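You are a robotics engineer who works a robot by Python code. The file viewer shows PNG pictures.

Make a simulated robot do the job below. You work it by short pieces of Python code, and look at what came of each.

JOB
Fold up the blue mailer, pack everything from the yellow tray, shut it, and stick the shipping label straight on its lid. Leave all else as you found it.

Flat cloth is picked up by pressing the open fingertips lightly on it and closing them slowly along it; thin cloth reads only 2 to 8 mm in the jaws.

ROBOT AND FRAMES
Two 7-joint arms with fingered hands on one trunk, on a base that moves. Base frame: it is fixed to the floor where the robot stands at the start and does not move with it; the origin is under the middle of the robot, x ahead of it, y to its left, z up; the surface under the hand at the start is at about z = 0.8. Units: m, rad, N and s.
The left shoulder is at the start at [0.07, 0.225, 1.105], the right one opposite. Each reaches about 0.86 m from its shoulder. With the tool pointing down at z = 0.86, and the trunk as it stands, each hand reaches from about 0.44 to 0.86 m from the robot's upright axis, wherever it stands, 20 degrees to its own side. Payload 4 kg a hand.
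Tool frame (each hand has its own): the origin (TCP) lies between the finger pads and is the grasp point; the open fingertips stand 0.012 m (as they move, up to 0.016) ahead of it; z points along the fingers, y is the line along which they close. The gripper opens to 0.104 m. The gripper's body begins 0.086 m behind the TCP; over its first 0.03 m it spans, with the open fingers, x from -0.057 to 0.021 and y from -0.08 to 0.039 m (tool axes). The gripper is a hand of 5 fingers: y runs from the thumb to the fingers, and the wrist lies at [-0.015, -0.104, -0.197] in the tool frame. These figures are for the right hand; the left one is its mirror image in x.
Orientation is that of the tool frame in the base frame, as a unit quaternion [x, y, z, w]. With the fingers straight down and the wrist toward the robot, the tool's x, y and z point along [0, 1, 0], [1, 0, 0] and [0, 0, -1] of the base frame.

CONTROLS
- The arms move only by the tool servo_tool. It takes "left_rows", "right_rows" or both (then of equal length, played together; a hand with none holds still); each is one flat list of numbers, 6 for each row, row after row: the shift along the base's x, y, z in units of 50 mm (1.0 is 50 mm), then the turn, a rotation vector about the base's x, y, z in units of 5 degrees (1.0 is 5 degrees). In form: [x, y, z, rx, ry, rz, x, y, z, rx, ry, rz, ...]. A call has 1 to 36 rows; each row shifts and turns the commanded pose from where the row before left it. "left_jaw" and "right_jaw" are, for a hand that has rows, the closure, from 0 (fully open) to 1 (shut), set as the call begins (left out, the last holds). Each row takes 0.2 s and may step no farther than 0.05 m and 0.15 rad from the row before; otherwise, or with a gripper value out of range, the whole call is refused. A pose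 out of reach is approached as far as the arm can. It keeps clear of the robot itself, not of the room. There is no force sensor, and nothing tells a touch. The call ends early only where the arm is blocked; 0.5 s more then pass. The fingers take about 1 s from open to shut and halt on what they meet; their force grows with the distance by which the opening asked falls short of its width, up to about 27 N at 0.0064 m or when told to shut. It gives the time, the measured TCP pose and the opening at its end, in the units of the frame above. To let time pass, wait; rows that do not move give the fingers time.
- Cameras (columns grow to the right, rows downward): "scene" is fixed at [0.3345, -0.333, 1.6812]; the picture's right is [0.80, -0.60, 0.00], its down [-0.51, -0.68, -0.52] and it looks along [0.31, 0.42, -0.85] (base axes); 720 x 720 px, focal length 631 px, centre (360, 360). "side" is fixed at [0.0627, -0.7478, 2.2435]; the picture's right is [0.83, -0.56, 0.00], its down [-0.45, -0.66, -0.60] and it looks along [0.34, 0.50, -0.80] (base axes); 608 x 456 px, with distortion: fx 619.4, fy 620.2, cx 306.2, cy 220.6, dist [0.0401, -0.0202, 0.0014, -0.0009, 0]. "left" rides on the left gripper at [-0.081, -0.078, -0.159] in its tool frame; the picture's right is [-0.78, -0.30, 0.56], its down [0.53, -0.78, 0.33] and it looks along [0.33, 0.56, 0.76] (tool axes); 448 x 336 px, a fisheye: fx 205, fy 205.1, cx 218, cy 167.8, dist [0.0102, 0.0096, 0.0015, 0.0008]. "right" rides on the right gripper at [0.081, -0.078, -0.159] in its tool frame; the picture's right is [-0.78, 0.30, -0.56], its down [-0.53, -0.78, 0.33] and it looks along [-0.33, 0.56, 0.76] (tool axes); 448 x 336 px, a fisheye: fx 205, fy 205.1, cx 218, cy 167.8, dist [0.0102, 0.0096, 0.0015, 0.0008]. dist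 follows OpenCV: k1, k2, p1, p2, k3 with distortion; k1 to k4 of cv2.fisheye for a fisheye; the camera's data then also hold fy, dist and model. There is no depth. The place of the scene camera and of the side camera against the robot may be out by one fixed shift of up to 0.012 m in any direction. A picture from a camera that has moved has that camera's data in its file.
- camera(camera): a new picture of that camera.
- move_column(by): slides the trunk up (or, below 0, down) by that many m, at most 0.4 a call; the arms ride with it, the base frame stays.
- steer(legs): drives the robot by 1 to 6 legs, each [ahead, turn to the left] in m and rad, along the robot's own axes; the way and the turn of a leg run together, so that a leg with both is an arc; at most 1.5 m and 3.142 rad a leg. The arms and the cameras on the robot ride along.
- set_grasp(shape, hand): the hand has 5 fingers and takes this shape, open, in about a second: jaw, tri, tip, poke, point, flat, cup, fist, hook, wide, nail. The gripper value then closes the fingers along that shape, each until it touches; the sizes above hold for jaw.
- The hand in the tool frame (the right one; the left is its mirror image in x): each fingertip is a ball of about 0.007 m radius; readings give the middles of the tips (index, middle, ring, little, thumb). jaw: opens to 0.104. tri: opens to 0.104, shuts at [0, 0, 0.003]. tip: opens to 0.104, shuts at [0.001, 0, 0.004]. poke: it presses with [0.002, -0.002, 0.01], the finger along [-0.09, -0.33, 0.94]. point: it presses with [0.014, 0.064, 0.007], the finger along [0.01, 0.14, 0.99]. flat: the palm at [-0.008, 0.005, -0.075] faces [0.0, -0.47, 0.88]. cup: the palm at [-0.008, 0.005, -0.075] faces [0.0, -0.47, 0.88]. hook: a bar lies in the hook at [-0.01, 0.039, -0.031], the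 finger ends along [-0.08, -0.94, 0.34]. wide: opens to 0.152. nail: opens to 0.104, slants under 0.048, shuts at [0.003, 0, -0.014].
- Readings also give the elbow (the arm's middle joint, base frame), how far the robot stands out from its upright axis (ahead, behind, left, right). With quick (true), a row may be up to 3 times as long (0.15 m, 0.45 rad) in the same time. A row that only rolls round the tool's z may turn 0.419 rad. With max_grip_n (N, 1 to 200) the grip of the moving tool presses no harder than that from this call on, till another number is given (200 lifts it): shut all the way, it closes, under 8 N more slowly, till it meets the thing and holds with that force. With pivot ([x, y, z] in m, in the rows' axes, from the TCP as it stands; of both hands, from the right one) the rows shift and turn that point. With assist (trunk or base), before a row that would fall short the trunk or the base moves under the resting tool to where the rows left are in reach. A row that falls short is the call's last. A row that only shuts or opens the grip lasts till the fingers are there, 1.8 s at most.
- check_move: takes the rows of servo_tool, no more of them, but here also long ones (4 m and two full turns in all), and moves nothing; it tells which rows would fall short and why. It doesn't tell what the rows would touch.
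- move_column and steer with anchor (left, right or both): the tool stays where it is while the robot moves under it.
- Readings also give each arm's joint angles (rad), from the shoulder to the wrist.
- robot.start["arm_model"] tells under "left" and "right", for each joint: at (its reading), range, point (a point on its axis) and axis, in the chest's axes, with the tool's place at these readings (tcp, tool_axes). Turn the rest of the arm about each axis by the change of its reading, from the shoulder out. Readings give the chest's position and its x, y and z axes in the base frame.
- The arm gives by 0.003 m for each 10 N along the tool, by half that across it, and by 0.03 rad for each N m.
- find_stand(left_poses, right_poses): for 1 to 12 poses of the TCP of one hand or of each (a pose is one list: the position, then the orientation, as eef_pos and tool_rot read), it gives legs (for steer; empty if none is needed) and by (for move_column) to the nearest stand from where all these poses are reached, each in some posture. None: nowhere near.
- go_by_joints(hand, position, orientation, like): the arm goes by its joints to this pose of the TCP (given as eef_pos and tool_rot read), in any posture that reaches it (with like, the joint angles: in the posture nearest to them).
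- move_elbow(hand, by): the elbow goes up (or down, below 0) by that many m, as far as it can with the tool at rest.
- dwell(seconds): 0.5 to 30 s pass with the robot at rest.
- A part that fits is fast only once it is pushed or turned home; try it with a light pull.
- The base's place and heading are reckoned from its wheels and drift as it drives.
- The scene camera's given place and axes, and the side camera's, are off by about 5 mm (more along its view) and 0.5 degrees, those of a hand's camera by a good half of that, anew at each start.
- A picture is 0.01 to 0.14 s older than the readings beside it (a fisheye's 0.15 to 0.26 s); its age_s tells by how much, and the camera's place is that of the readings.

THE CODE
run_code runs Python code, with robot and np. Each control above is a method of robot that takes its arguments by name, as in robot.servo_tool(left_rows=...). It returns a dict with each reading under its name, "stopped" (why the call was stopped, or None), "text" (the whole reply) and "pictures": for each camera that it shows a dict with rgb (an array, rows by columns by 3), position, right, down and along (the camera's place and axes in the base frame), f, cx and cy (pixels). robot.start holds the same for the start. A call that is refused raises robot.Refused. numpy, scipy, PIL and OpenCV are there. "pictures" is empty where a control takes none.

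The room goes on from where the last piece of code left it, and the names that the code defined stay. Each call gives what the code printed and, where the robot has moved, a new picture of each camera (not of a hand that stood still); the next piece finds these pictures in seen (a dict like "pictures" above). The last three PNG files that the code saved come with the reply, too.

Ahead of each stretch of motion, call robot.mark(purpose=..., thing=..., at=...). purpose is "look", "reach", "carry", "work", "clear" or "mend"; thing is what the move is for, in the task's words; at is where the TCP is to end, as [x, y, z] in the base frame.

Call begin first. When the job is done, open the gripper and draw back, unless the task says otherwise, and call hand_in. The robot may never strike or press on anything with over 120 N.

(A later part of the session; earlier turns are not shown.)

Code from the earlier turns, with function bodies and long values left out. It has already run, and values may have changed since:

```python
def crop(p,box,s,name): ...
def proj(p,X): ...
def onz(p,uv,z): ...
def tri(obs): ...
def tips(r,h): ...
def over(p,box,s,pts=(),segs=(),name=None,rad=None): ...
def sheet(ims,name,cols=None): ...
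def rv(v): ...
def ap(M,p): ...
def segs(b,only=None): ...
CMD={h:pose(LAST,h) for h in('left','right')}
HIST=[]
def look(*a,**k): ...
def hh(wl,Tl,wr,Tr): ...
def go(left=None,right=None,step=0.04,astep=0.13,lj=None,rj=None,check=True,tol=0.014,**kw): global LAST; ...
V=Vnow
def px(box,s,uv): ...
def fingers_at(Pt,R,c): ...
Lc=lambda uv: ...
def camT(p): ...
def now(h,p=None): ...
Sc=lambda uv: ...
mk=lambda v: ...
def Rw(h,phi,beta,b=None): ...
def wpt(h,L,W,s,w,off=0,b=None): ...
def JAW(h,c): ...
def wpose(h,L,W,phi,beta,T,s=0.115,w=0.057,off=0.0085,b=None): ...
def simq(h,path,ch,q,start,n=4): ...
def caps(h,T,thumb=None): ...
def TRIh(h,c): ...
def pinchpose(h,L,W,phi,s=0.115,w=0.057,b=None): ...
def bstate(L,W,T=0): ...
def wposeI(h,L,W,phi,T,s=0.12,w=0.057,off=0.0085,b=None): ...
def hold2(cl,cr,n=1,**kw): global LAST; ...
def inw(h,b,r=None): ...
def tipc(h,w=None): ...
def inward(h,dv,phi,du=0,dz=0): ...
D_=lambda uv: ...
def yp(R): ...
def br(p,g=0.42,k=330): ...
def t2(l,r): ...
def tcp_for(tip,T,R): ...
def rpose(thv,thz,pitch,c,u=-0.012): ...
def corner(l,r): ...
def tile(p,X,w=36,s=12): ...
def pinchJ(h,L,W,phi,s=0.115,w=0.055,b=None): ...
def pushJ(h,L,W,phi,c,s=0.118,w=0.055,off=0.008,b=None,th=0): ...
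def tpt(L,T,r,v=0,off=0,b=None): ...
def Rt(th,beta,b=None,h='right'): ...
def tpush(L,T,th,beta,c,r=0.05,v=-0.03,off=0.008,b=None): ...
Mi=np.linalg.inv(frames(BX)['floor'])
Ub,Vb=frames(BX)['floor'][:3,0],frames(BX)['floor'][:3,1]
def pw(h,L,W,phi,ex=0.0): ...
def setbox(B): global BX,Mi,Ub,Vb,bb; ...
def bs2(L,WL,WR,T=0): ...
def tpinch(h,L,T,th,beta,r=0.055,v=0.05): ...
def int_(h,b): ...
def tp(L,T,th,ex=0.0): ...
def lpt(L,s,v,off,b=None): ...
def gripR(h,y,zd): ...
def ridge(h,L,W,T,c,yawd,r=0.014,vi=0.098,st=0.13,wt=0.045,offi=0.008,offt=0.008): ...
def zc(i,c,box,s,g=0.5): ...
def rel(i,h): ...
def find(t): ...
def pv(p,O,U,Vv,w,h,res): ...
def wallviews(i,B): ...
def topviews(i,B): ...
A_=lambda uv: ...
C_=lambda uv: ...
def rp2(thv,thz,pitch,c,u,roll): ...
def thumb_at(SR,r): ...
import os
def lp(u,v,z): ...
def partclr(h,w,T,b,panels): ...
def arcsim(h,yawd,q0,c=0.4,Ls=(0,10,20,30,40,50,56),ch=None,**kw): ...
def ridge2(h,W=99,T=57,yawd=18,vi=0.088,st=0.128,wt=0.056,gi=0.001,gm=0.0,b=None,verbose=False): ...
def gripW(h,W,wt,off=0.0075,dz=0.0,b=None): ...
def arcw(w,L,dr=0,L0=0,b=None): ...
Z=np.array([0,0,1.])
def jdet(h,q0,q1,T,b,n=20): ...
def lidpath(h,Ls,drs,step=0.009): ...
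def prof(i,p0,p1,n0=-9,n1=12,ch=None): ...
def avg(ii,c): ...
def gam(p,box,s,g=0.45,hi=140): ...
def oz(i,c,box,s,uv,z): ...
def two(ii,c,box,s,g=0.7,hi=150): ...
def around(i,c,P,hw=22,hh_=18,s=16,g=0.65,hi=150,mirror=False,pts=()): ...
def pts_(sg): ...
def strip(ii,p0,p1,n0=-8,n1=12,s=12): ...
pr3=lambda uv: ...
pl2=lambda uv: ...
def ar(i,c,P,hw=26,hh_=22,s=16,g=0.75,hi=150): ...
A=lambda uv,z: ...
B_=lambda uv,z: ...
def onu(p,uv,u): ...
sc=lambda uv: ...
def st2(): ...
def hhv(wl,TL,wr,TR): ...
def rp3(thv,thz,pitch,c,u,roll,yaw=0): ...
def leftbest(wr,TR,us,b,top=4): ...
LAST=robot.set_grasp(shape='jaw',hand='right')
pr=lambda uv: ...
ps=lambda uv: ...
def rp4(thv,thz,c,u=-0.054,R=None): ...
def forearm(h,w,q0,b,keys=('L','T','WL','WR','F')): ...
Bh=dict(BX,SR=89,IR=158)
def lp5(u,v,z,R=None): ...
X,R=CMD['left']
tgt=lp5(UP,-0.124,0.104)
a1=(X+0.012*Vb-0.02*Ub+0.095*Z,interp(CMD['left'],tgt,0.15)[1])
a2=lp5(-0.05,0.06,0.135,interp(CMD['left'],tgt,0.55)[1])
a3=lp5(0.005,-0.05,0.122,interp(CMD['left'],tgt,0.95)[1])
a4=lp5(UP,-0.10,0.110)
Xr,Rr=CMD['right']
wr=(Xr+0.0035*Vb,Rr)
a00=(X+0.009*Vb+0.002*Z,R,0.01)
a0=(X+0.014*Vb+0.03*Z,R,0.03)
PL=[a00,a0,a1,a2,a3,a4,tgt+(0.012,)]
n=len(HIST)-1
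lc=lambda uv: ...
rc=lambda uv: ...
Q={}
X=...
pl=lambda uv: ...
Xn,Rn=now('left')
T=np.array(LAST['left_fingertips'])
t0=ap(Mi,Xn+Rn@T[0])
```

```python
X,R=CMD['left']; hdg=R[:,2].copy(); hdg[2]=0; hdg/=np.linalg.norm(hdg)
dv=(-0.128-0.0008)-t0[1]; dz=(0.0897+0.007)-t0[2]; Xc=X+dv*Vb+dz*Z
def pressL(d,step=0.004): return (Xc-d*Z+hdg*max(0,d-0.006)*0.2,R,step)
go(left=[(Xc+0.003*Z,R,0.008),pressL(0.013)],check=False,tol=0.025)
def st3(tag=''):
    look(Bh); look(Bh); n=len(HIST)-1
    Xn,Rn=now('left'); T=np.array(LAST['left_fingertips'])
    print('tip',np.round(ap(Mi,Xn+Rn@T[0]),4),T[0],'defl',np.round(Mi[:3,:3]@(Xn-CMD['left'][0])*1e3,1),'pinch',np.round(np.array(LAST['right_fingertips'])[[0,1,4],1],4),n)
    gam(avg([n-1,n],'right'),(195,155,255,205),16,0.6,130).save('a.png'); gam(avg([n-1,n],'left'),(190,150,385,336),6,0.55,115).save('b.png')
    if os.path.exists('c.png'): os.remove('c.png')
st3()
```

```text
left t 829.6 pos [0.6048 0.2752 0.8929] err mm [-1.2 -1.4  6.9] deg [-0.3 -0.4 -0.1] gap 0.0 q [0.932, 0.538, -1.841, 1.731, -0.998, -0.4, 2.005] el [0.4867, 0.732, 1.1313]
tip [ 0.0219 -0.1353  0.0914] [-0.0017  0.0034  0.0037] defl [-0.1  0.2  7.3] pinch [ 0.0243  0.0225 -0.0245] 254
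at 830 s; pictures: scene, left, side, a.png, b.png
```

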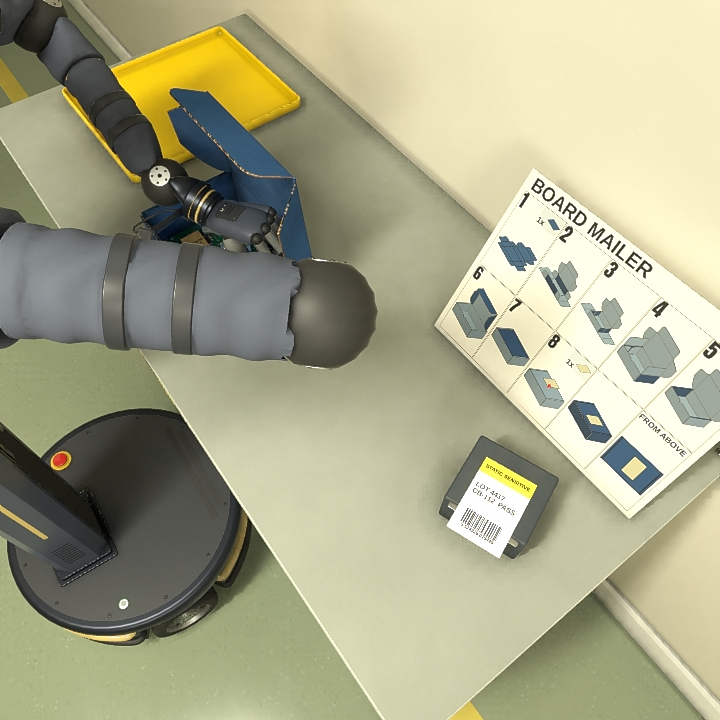

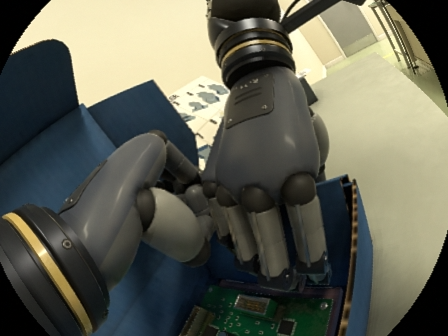

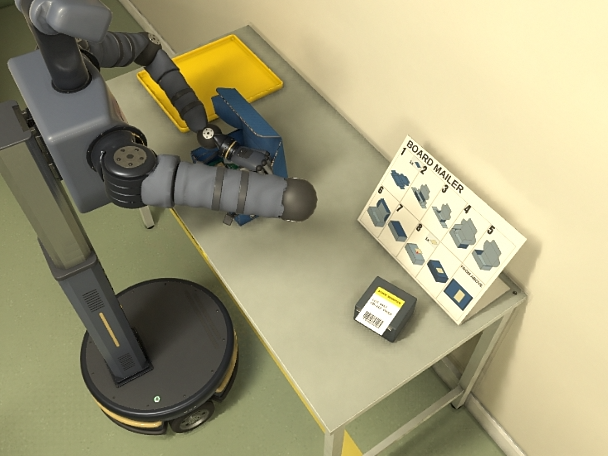

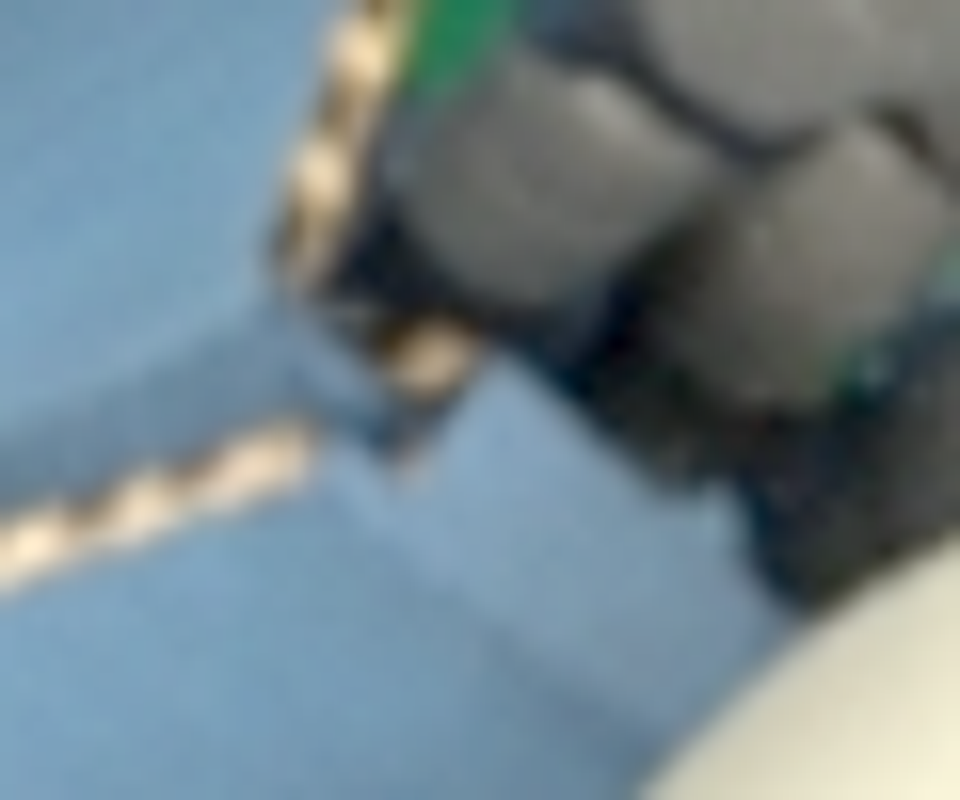

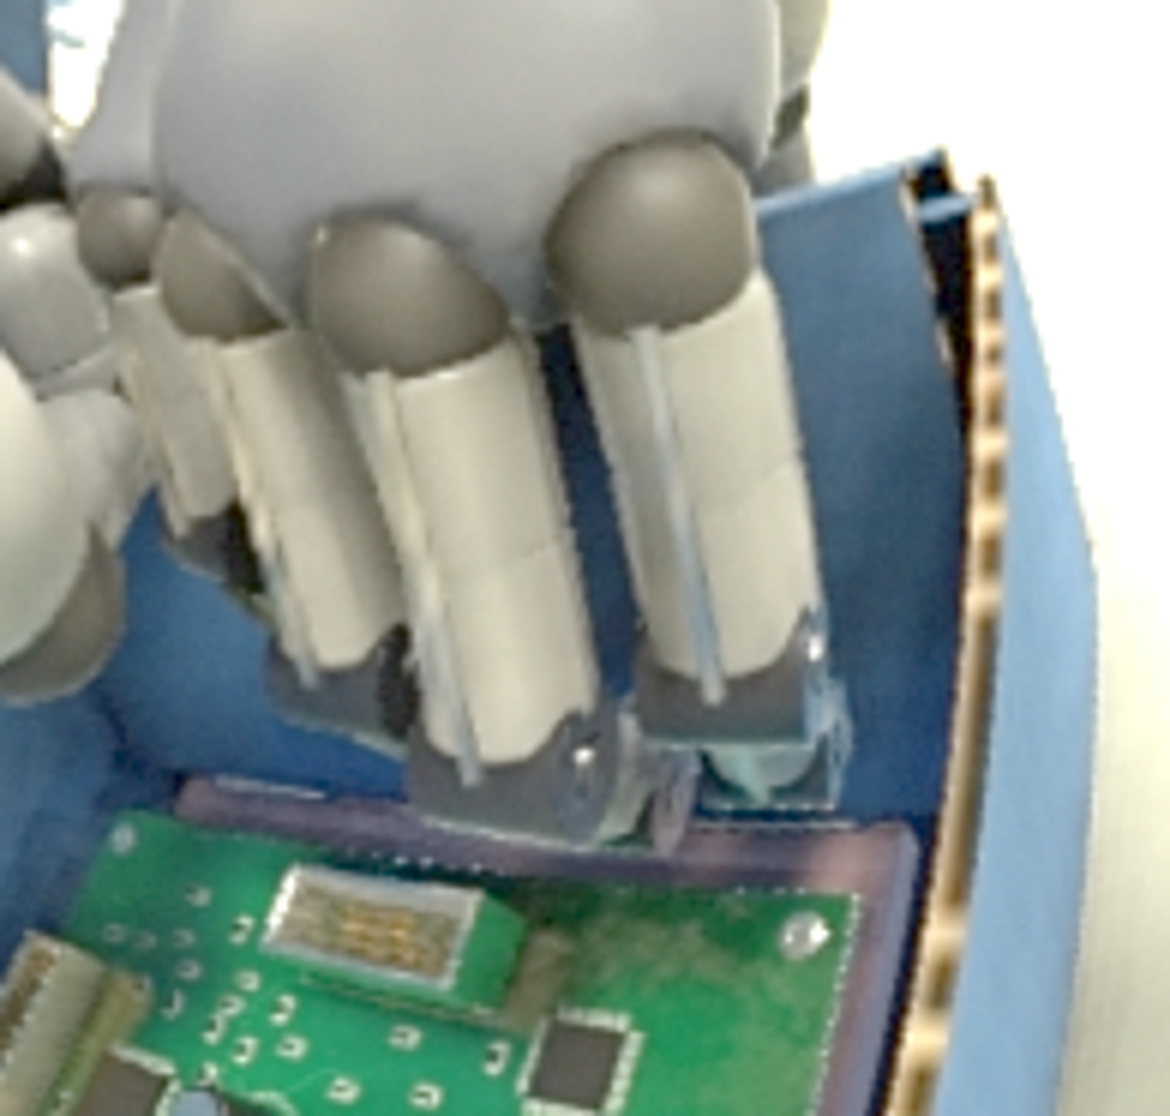

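```python
Xc=Xc+0.0058*Vb
def pressL(d,step=0.004): return (Xc-d*Z,R,step)
go(left=[(Xc-0.004*Vb+0.003*Z,R,0.009),(Xc+0.003*Z,R,0.008),pressL(0.014)],check=False,tol=0.025)
st3()
```

```text
left t 831.7 pos [0.6044 0.2845 0.8927] err mm [-0.7  0.9  7.7] deg [-0.4 -0.6  0. ] gap 0.0 q [0.918, 0.56, -1.827, 1.737, -1.033, -0.387, 2.026] el [0.4799, 0.7373, 1.1309]
tip [ 0.0191 -0.1247  0.0893] [-0.0021 -0.0001  0.0034] defl [-0.6  1.2  8.1] pinch [ 0.0229  0.0225 -0.0249] 256
at 832 s; pictures: scene, left, side, a.png, b.png
```

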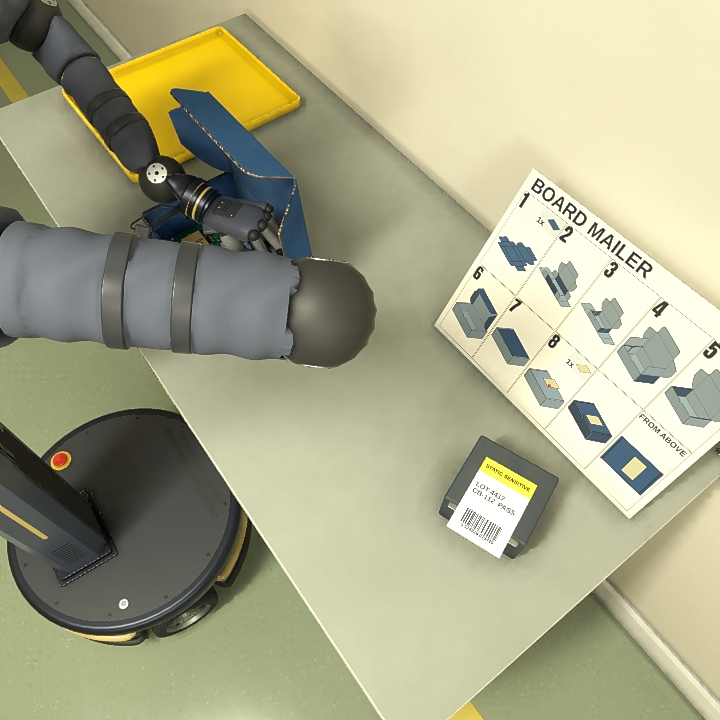

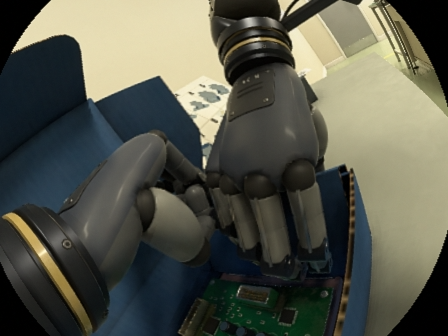

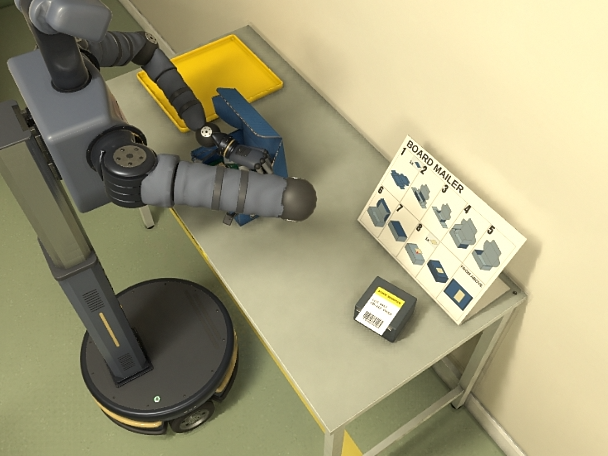

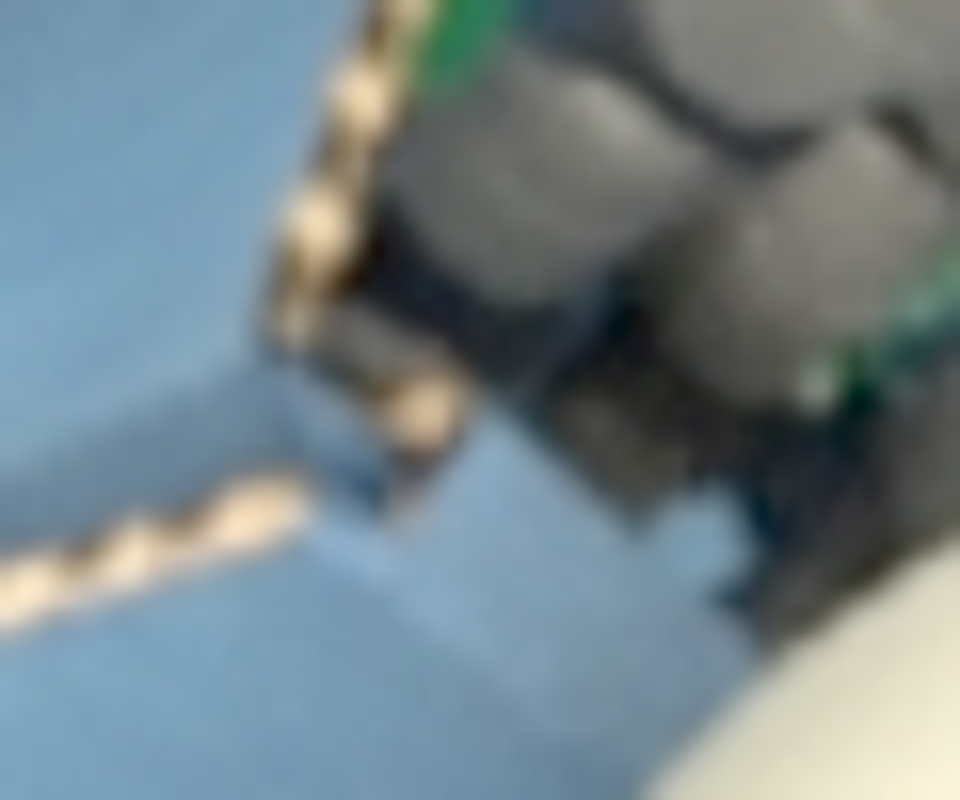

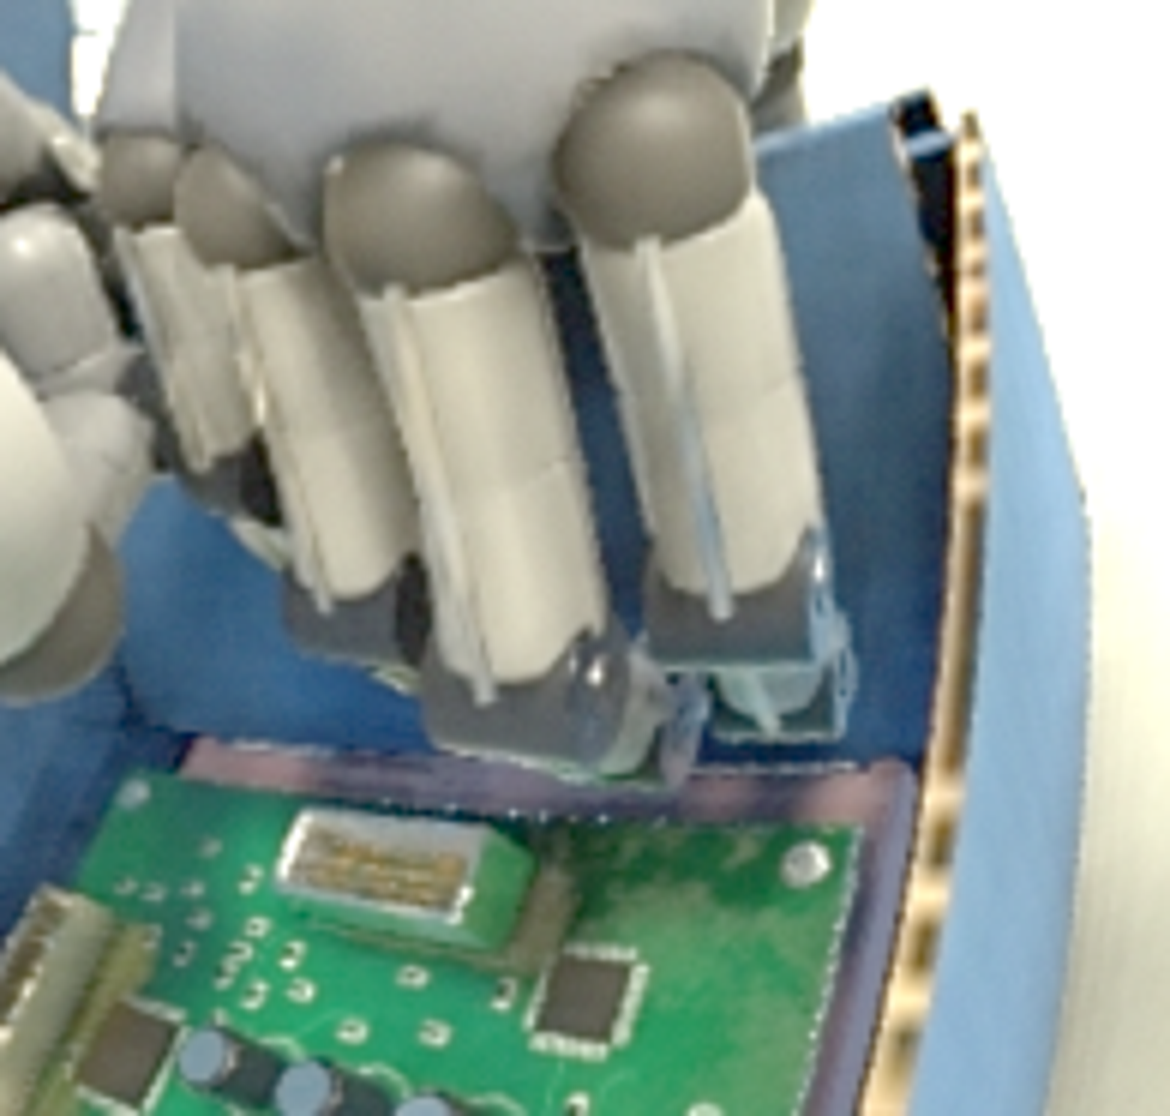

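```python
sheet([gam(avg([i-1,i],'right'),(203,165,243,195),15,0.6,130) for i in(252,254,256)],'a.png')
print([HIST[i][0]['time_s'] for i in(252,254,256)]); print([np.round(HIST[i][1]['right']['position'],4) for i in(252,254,256)])
print([HIST[i][0]['right_fingertips'] for i in(252,254,256)])
print(LAST['left_fingertips']); print(hh(now('left'),np.array(LAST['left_fingertips']),now('right'),np.array(LAST['right_fingertips'])))
gam(avg([255,256],'left'),(180,150,260,260),12,0.55,115).save('b.png'); crop(V['side'],(215,135,300,200),12,'c.png')
```

```text
[827.9, 829.6, 831.7]
[array([0.4322, 0.1872, 0.9776]), array([0.4329, 0.1872, 0.9765]), array([0.4329, 0.1896, 0.9764])]
[[[0.0062, 0.0243, 0.0039], [-0.0112, 0.0225, 0.0047], [-0.0265, 0.02, 0.0004], [-0.0429, 0.0213, -0.0119], [-0.0007, -0.0243, 0.0038]], [[0.0062, 0.0243, 0.0039], [-0.0112, 0.0225, 0.0047], [-0.0265, 0.02, 0.0004], [-0.0429, 0.0213, -0.0119], [-0.0002, -0.0245, 0.0017]], [[0.0064, 0.0229, 0.005], [-0.0112, 0.0225, 0.0047], [-0.0265, 0.02, 0.0004], [-0.0429, 0.0213, -0.0119], [-0.0003, -0.0249, 0.0023]]]
[[-0.0021, -0.0001, 0.0034], [0.0091, -0.0039, -0.0469], [0.0255, -0.0071, -0.0542], [0.0377, -0.0092, -0.062], [-0.0065, -0.0027, -0.0409]]
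th-f3 4
at 832 s; pictures: a.png, b.png, c.png
```

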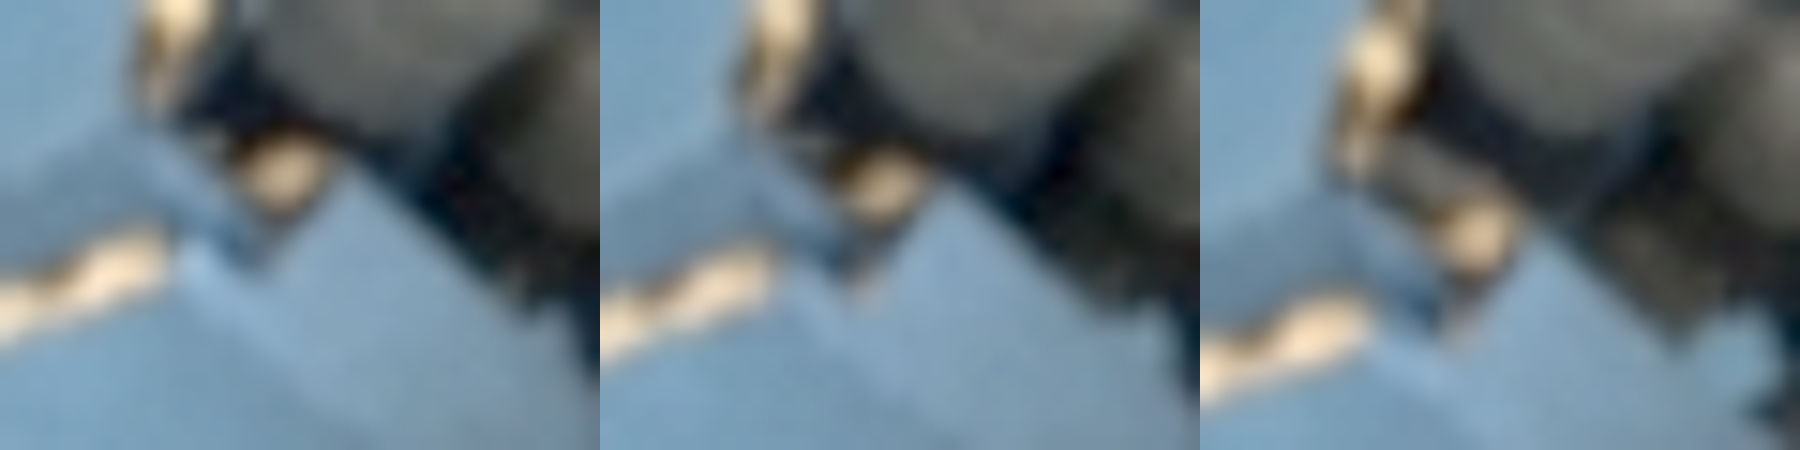

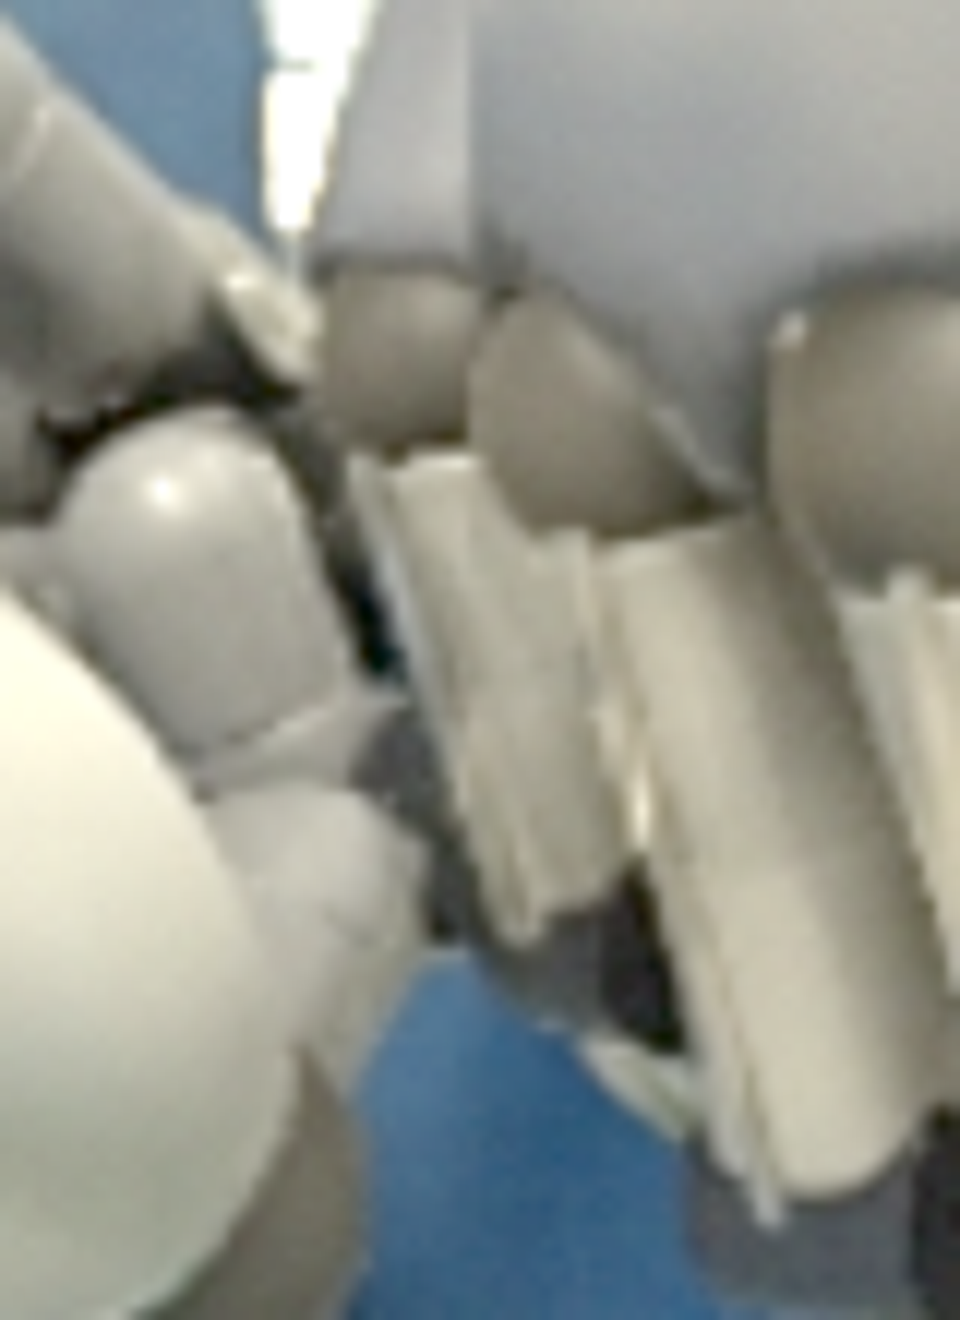

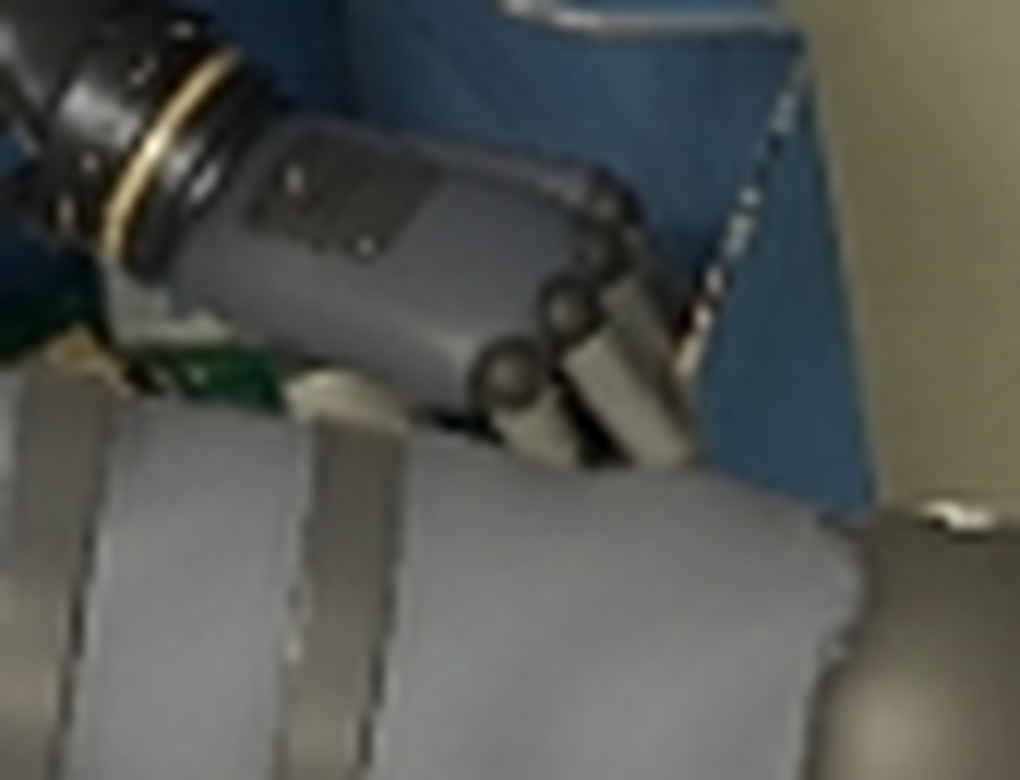

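```python
look(Bh); look(Bh)
n=len(HIST)-1
from PIL import Image
gam(avg([n-1,n],'scene'),(0,20,400,520),2.4,0.8,230).save('a.png')
gam(avg([n-1,n],'right'),(0,0,448,336),2.5,0.6,200).save('b.png')
gam(avg([n-1,n],'left'),(0,0,448,336),2.5,0.6,200).save('c.png')
print(LAST['text'])
```

```text
time_s: 831.7
left_eef_pos: [0.6044, 0.2845, 0.8927]
left_tool_rot: [0.921, 0.229, 0.079, 0.304]
left_finger_gap: 0.0
left_shape: poke
left_fingertips: [[-0.0021, -0.0001, 0.0034], [0.0091, -0.0039, -0.0469], [0.0255, -0.0071, -0.0542], [0.0377, -0.0092, -0.062], [-0.0065, -0.0027, -0.0409]]
left_joint angles: [0.918, 0.56, -1.827, 1.737, -1.033, -0.387, 2.026]
left_elbow: [0.4799, 0.7373, 1.1309]
right_eef_pos: [0.5297, 0.2846, 0.8383]
right_tool_rot: [-0.025, 0.995, 0.053, 0.078]
right_finger_gap: 0.0354
right_shape: jaw
right_fingertips: [[0.0064, 0.0229, 0.005], [-0.0112, 0.0225, 0.0047], [-0.0265, 0.02, 0.0004], [-0.0429, 0.0213, -0.0119], [-0.0003, -0.0249, 0.0023]]
right_joint angles: [1.403, 0.613, -2.388, 1.862, -0.026, -0.033, 0.869]
right_elbow: [0.4885, -0.0491, 1.2518]
left joints allow a turn about the tool's z of: [0.175, -2.967]
trunk travel left (down, up): [-0.805, 0.135]
robot x, y, heading: [0.1647, 0.3749, -0.045]
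stands out: [0.489, 0.27, 0.456, 0.482]
chest position: [0.1619, 0.3724, 1.3107]
chest axes: [[0.9989, -0.0474, 0.0015], [0.0474, 0.9989, -0.0008], [-0.0014, 0.0009, 1.0]]
at 832 s; pictures: a.png, b.png, c.png
```

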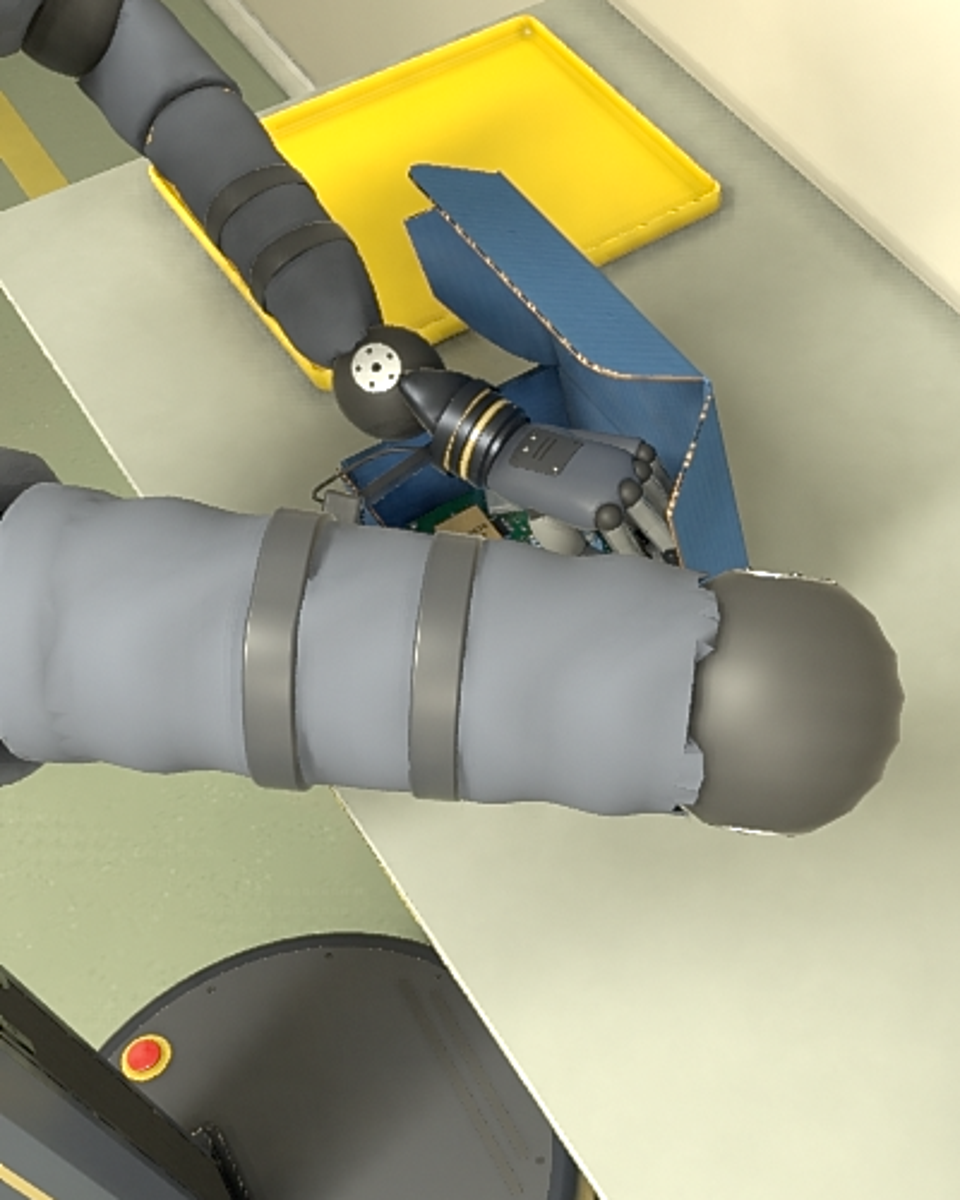

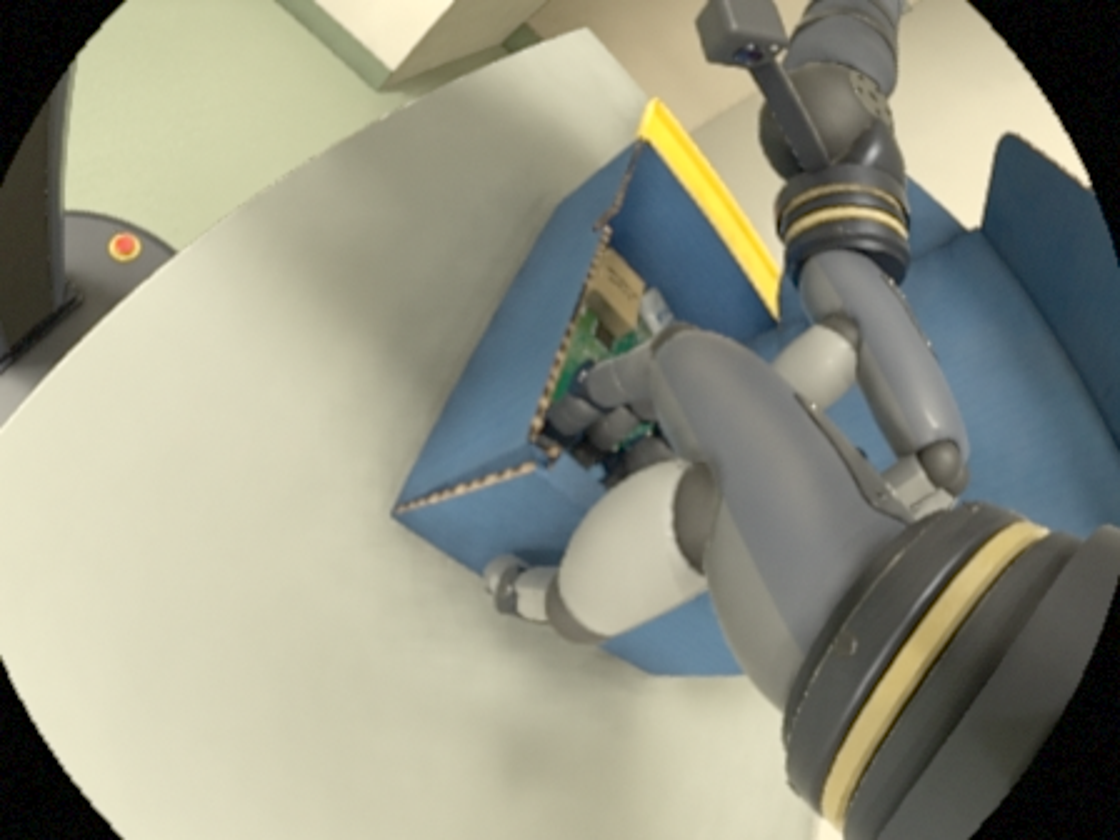

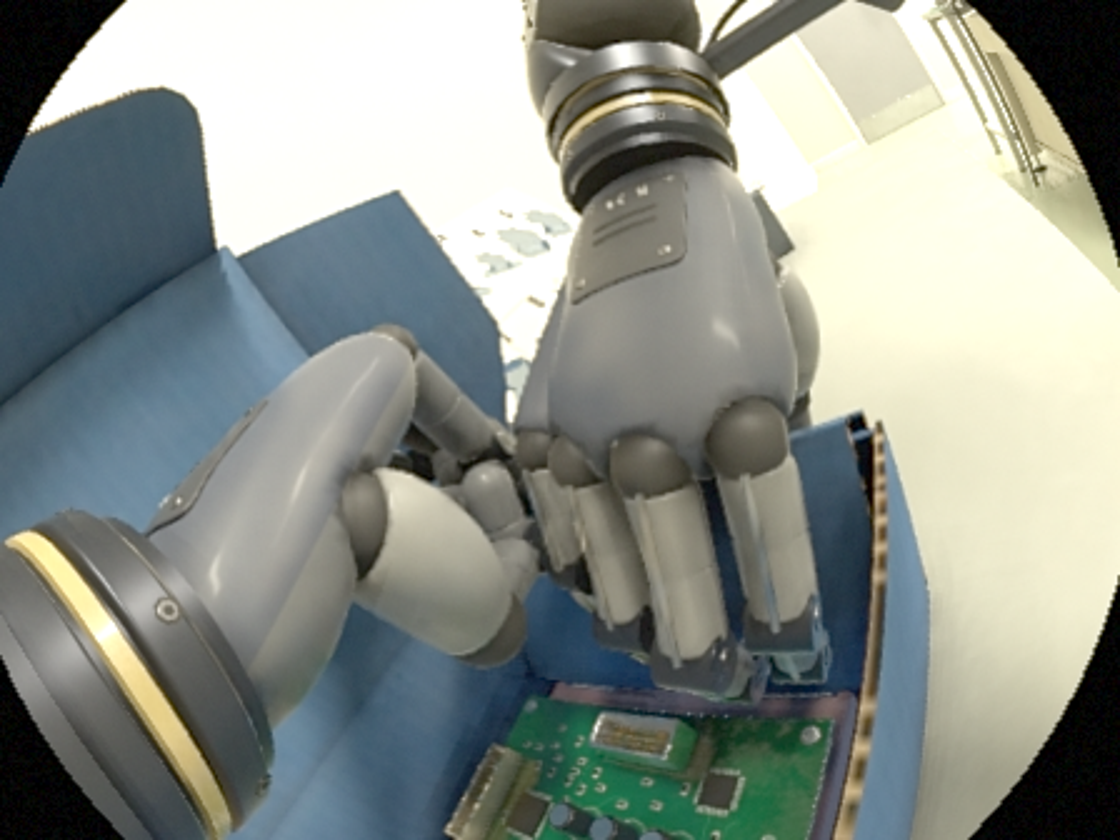

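```python
st3()
import linecache
ks=sorted([k for k in linecache.cache if k.startswith('code')],key=lambda s:int(s[4:]) if s[4:].isdigit() else 0)
print(ks[-12:])
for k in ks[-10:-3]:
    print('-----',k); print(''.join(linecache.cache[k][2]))
```

```text
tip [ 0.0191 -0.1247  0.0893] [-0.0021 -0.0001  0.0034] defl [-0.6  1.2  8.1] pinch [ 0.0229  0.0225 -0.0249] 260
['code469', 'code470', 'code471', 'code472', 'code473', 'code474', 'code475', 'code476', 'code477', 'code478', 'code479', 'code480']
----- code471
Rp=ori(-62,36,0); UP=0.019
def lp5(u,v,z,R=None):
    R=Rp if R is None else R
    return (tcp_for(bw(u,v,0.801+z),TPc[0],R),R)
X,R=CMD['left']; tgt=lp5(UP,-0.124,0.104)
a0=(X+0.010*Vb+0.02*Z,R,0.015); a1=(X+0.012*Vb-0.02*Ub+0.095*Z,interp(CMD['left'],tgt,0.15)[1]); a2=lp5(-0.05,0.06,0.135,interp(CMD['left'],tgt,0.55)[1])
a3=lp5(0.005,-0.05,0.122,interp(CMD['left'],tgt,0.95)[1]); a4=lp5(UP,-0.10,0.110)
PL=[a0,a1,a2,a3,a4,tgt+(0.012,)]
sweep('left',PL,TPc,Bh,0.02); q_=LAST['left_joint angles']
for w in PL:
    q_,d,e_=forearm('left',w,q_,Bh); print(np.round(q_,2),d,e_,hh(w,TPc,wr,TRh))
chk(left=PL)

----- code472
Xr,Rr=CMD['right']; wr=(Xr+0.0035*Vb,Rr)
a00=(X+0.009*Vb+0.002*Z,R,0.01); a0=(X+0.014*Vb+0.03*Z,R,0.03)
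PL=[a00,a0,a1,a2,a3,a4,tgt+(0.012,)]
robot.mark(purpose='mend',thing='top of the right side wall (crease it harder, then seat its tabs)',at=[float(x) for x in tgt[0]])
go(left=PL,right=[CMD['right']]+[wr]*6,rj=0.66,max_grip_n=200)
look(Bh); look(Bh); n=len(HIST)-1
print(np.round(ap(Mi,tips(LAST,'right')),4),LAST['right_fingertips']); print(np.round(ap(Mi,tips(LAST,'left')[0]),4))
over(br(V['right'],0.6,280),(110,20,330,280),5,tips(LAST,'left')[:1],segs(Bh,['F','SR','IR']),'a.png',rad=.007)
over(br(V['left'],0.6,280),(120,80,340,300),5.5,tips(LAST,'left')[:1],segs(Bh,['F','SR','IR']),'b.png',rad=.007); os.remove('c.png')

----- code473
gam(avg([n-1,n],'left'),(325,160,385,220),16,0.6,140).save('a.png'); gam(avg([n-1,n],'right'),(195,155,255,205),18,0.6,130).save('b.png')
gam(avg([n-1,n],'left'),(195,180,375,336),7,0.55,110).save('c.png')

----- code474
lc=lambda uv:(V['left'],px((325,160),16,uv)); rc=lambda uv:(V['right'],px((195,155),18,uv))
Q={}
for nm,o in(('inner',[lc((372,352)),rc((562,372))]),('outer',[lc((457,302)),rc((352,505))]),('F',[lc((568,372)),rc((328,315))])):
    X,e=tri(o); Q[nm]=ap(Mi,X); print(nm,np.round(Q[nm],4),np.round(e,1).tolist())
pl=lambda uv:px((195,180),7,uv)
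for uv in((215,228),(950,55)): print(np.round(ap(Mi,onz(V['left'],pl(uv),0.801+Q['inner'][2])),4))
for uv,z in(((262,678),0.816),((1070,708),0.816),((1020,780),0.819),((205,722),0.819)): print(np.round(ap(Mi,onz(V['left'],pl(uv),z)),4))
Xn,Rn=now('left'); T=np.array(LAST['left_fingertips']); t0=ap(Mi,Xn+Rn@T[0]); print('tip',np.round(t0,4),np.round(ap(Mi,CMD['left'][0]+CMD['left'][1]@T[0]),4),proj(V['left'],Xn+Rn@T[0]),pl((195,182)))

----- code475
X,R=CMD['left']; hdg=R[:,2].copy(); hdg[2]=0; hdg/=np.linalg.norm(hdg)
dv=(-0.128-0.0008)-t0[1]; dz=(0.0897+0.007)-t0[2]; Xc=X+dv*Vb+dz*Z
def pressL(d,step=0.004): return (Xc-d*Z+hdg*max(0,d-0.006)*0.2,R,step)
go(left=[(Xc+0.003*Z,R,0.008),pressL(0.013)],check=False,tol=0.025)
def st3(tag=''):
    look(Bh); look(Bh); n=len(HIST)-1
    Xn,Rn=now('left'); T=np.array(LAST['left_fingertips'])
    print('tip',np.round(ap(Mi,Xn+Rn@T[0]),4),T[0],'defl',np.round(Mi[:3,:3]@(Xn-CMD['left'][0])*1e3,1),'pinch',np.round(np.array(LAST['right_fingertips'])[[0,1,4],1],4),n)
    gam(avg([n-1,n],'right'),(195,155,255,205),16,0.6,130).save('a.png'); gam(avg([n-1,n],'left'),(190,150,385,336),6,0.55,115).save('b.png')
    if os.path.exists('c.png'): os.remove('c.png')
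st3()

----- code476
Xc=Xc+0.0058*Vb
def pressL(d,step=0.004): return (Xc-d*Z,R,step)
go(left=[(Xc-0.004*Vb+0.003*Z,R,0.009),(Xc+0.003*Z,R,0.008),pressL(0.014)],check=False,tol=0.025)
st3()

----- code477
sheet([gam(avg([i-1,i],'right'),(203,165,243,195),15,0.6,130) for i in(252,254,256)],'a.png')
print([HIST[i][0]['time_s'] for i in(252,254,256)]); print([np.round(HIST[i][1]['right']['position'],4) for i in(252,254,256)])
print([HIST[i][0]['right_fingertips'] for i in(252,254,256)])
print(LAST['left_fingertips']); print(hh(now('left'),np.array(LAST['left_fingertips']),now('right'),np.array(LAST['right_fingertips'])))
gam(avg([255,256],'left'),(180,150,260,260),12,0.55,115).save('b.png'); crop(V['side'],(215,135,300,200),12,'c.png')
at 832 s; pictures: a.png, b.png
```

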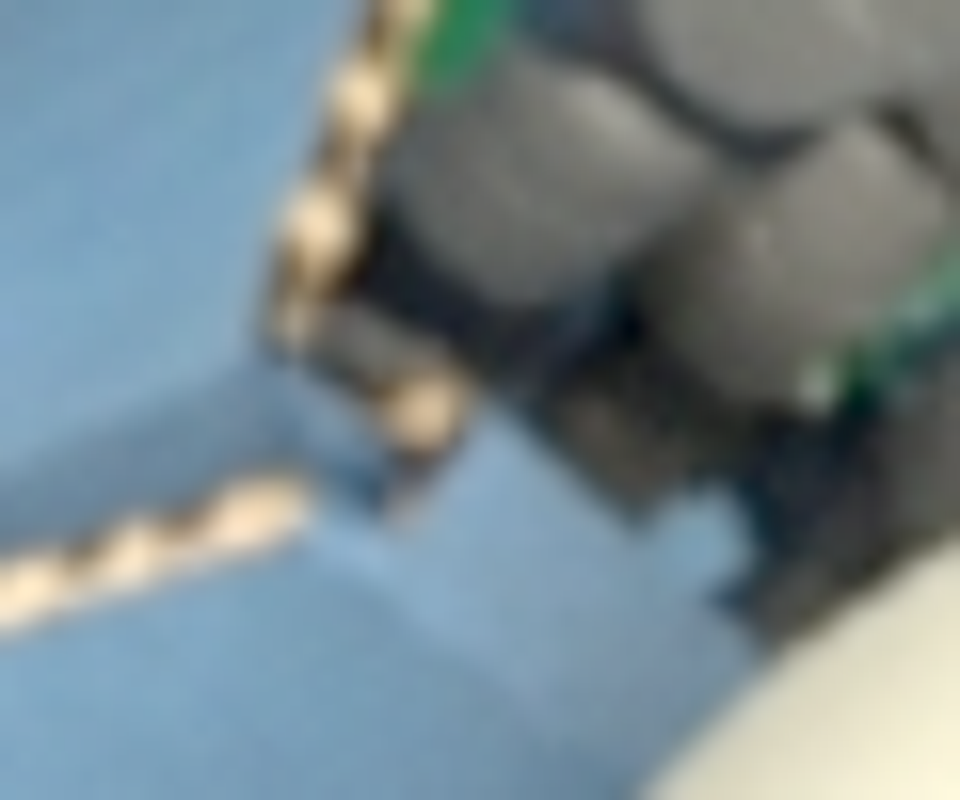

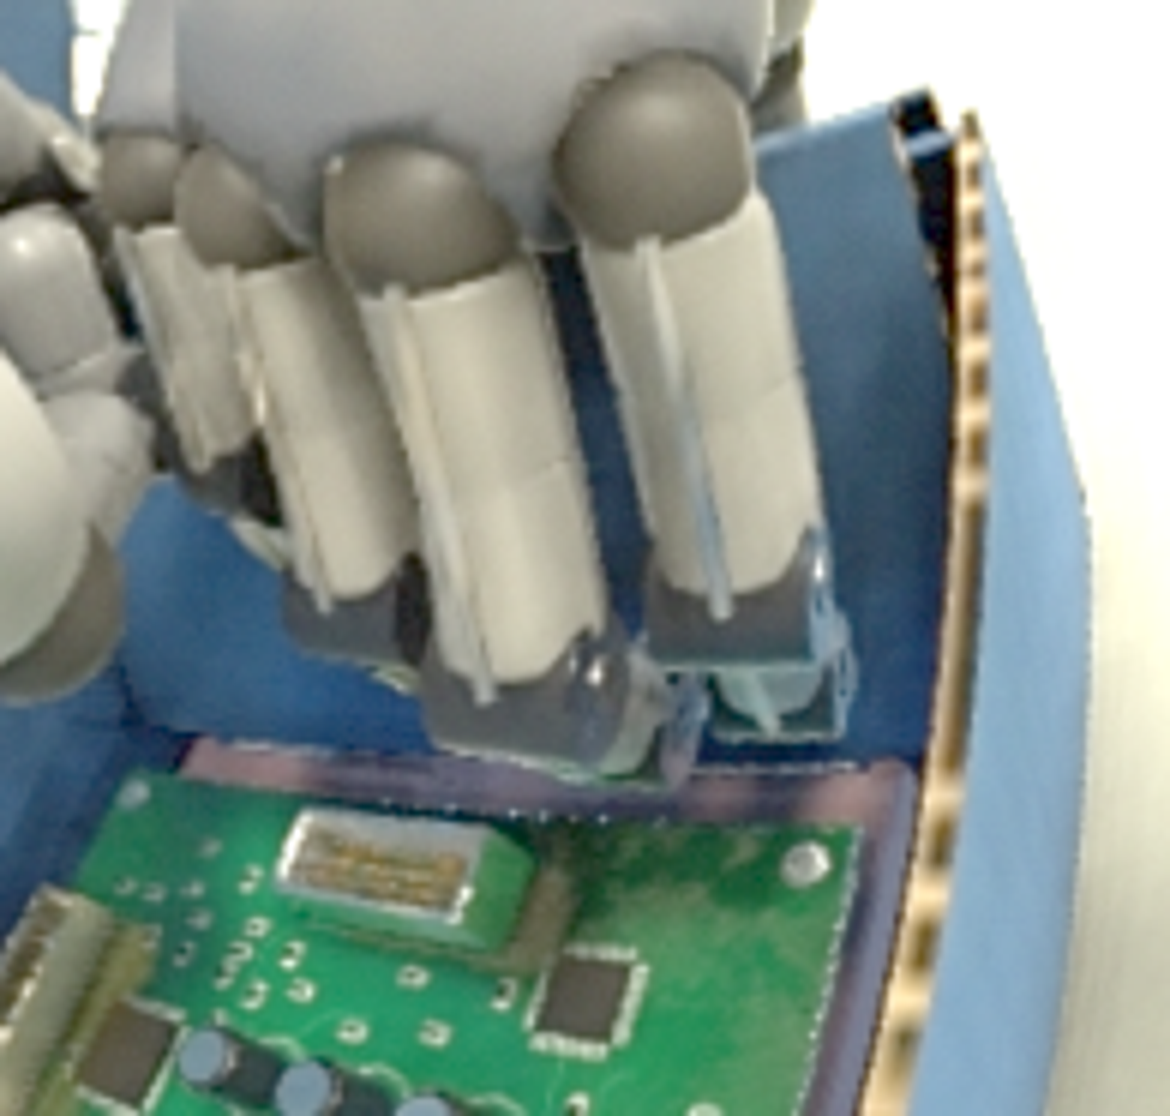

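```python
n0=len(HIST)-1
Xr,Rr=CMD['right']
robot.mark(purpose='mend',thing='right inner wall (off the foam, crease its top)',at=[float(x) for x in Xr-0.002*Vb])
go(right=[(Xr-0.002*Vb,Rr,0.001),(Xr-0.002*Vb,Rr)],rj=0.70,max_grip_n=200,check=False)
st3(); n=len(HIST)-1
sheet([gam(avg([i-1,i],'right'),(198,160,248,200),14,0.6,130) for i in(252,n0,n)],'a.png')
print(np.round(ap(Mi,tips(LAST,'right')),4))
```

```text
right t 833.1 pos [0.529  0.2853 0.8386] err mm [-0.4  1.6  0.5] deg [-0.  -0.1  0.2] gap 0.0302 q [1.405, 0.616, -2.389, 1.864, -0.026, -0.031, 0.869] el [0.4888, -0.0495, 1.2488]
tip [ 0.0191 -0.1256  0.0904] [-0.0027  0.0008  0.0036] defl [-0.4  1.4  8.7] pinch [ 0.0229  0.0227 -0.0249] 262
[[-0.0615 -0.0959  0.034 ]
 [-0.0442 -0.0961  0.0382]
 [-0.0278 -0.1004  0.0433]
 [-0.016  -0.1014  0.0579]
 [-0.0533 -0.1436  0.0326]]
at 833 s; pictures: scene, right, side, b.png
```

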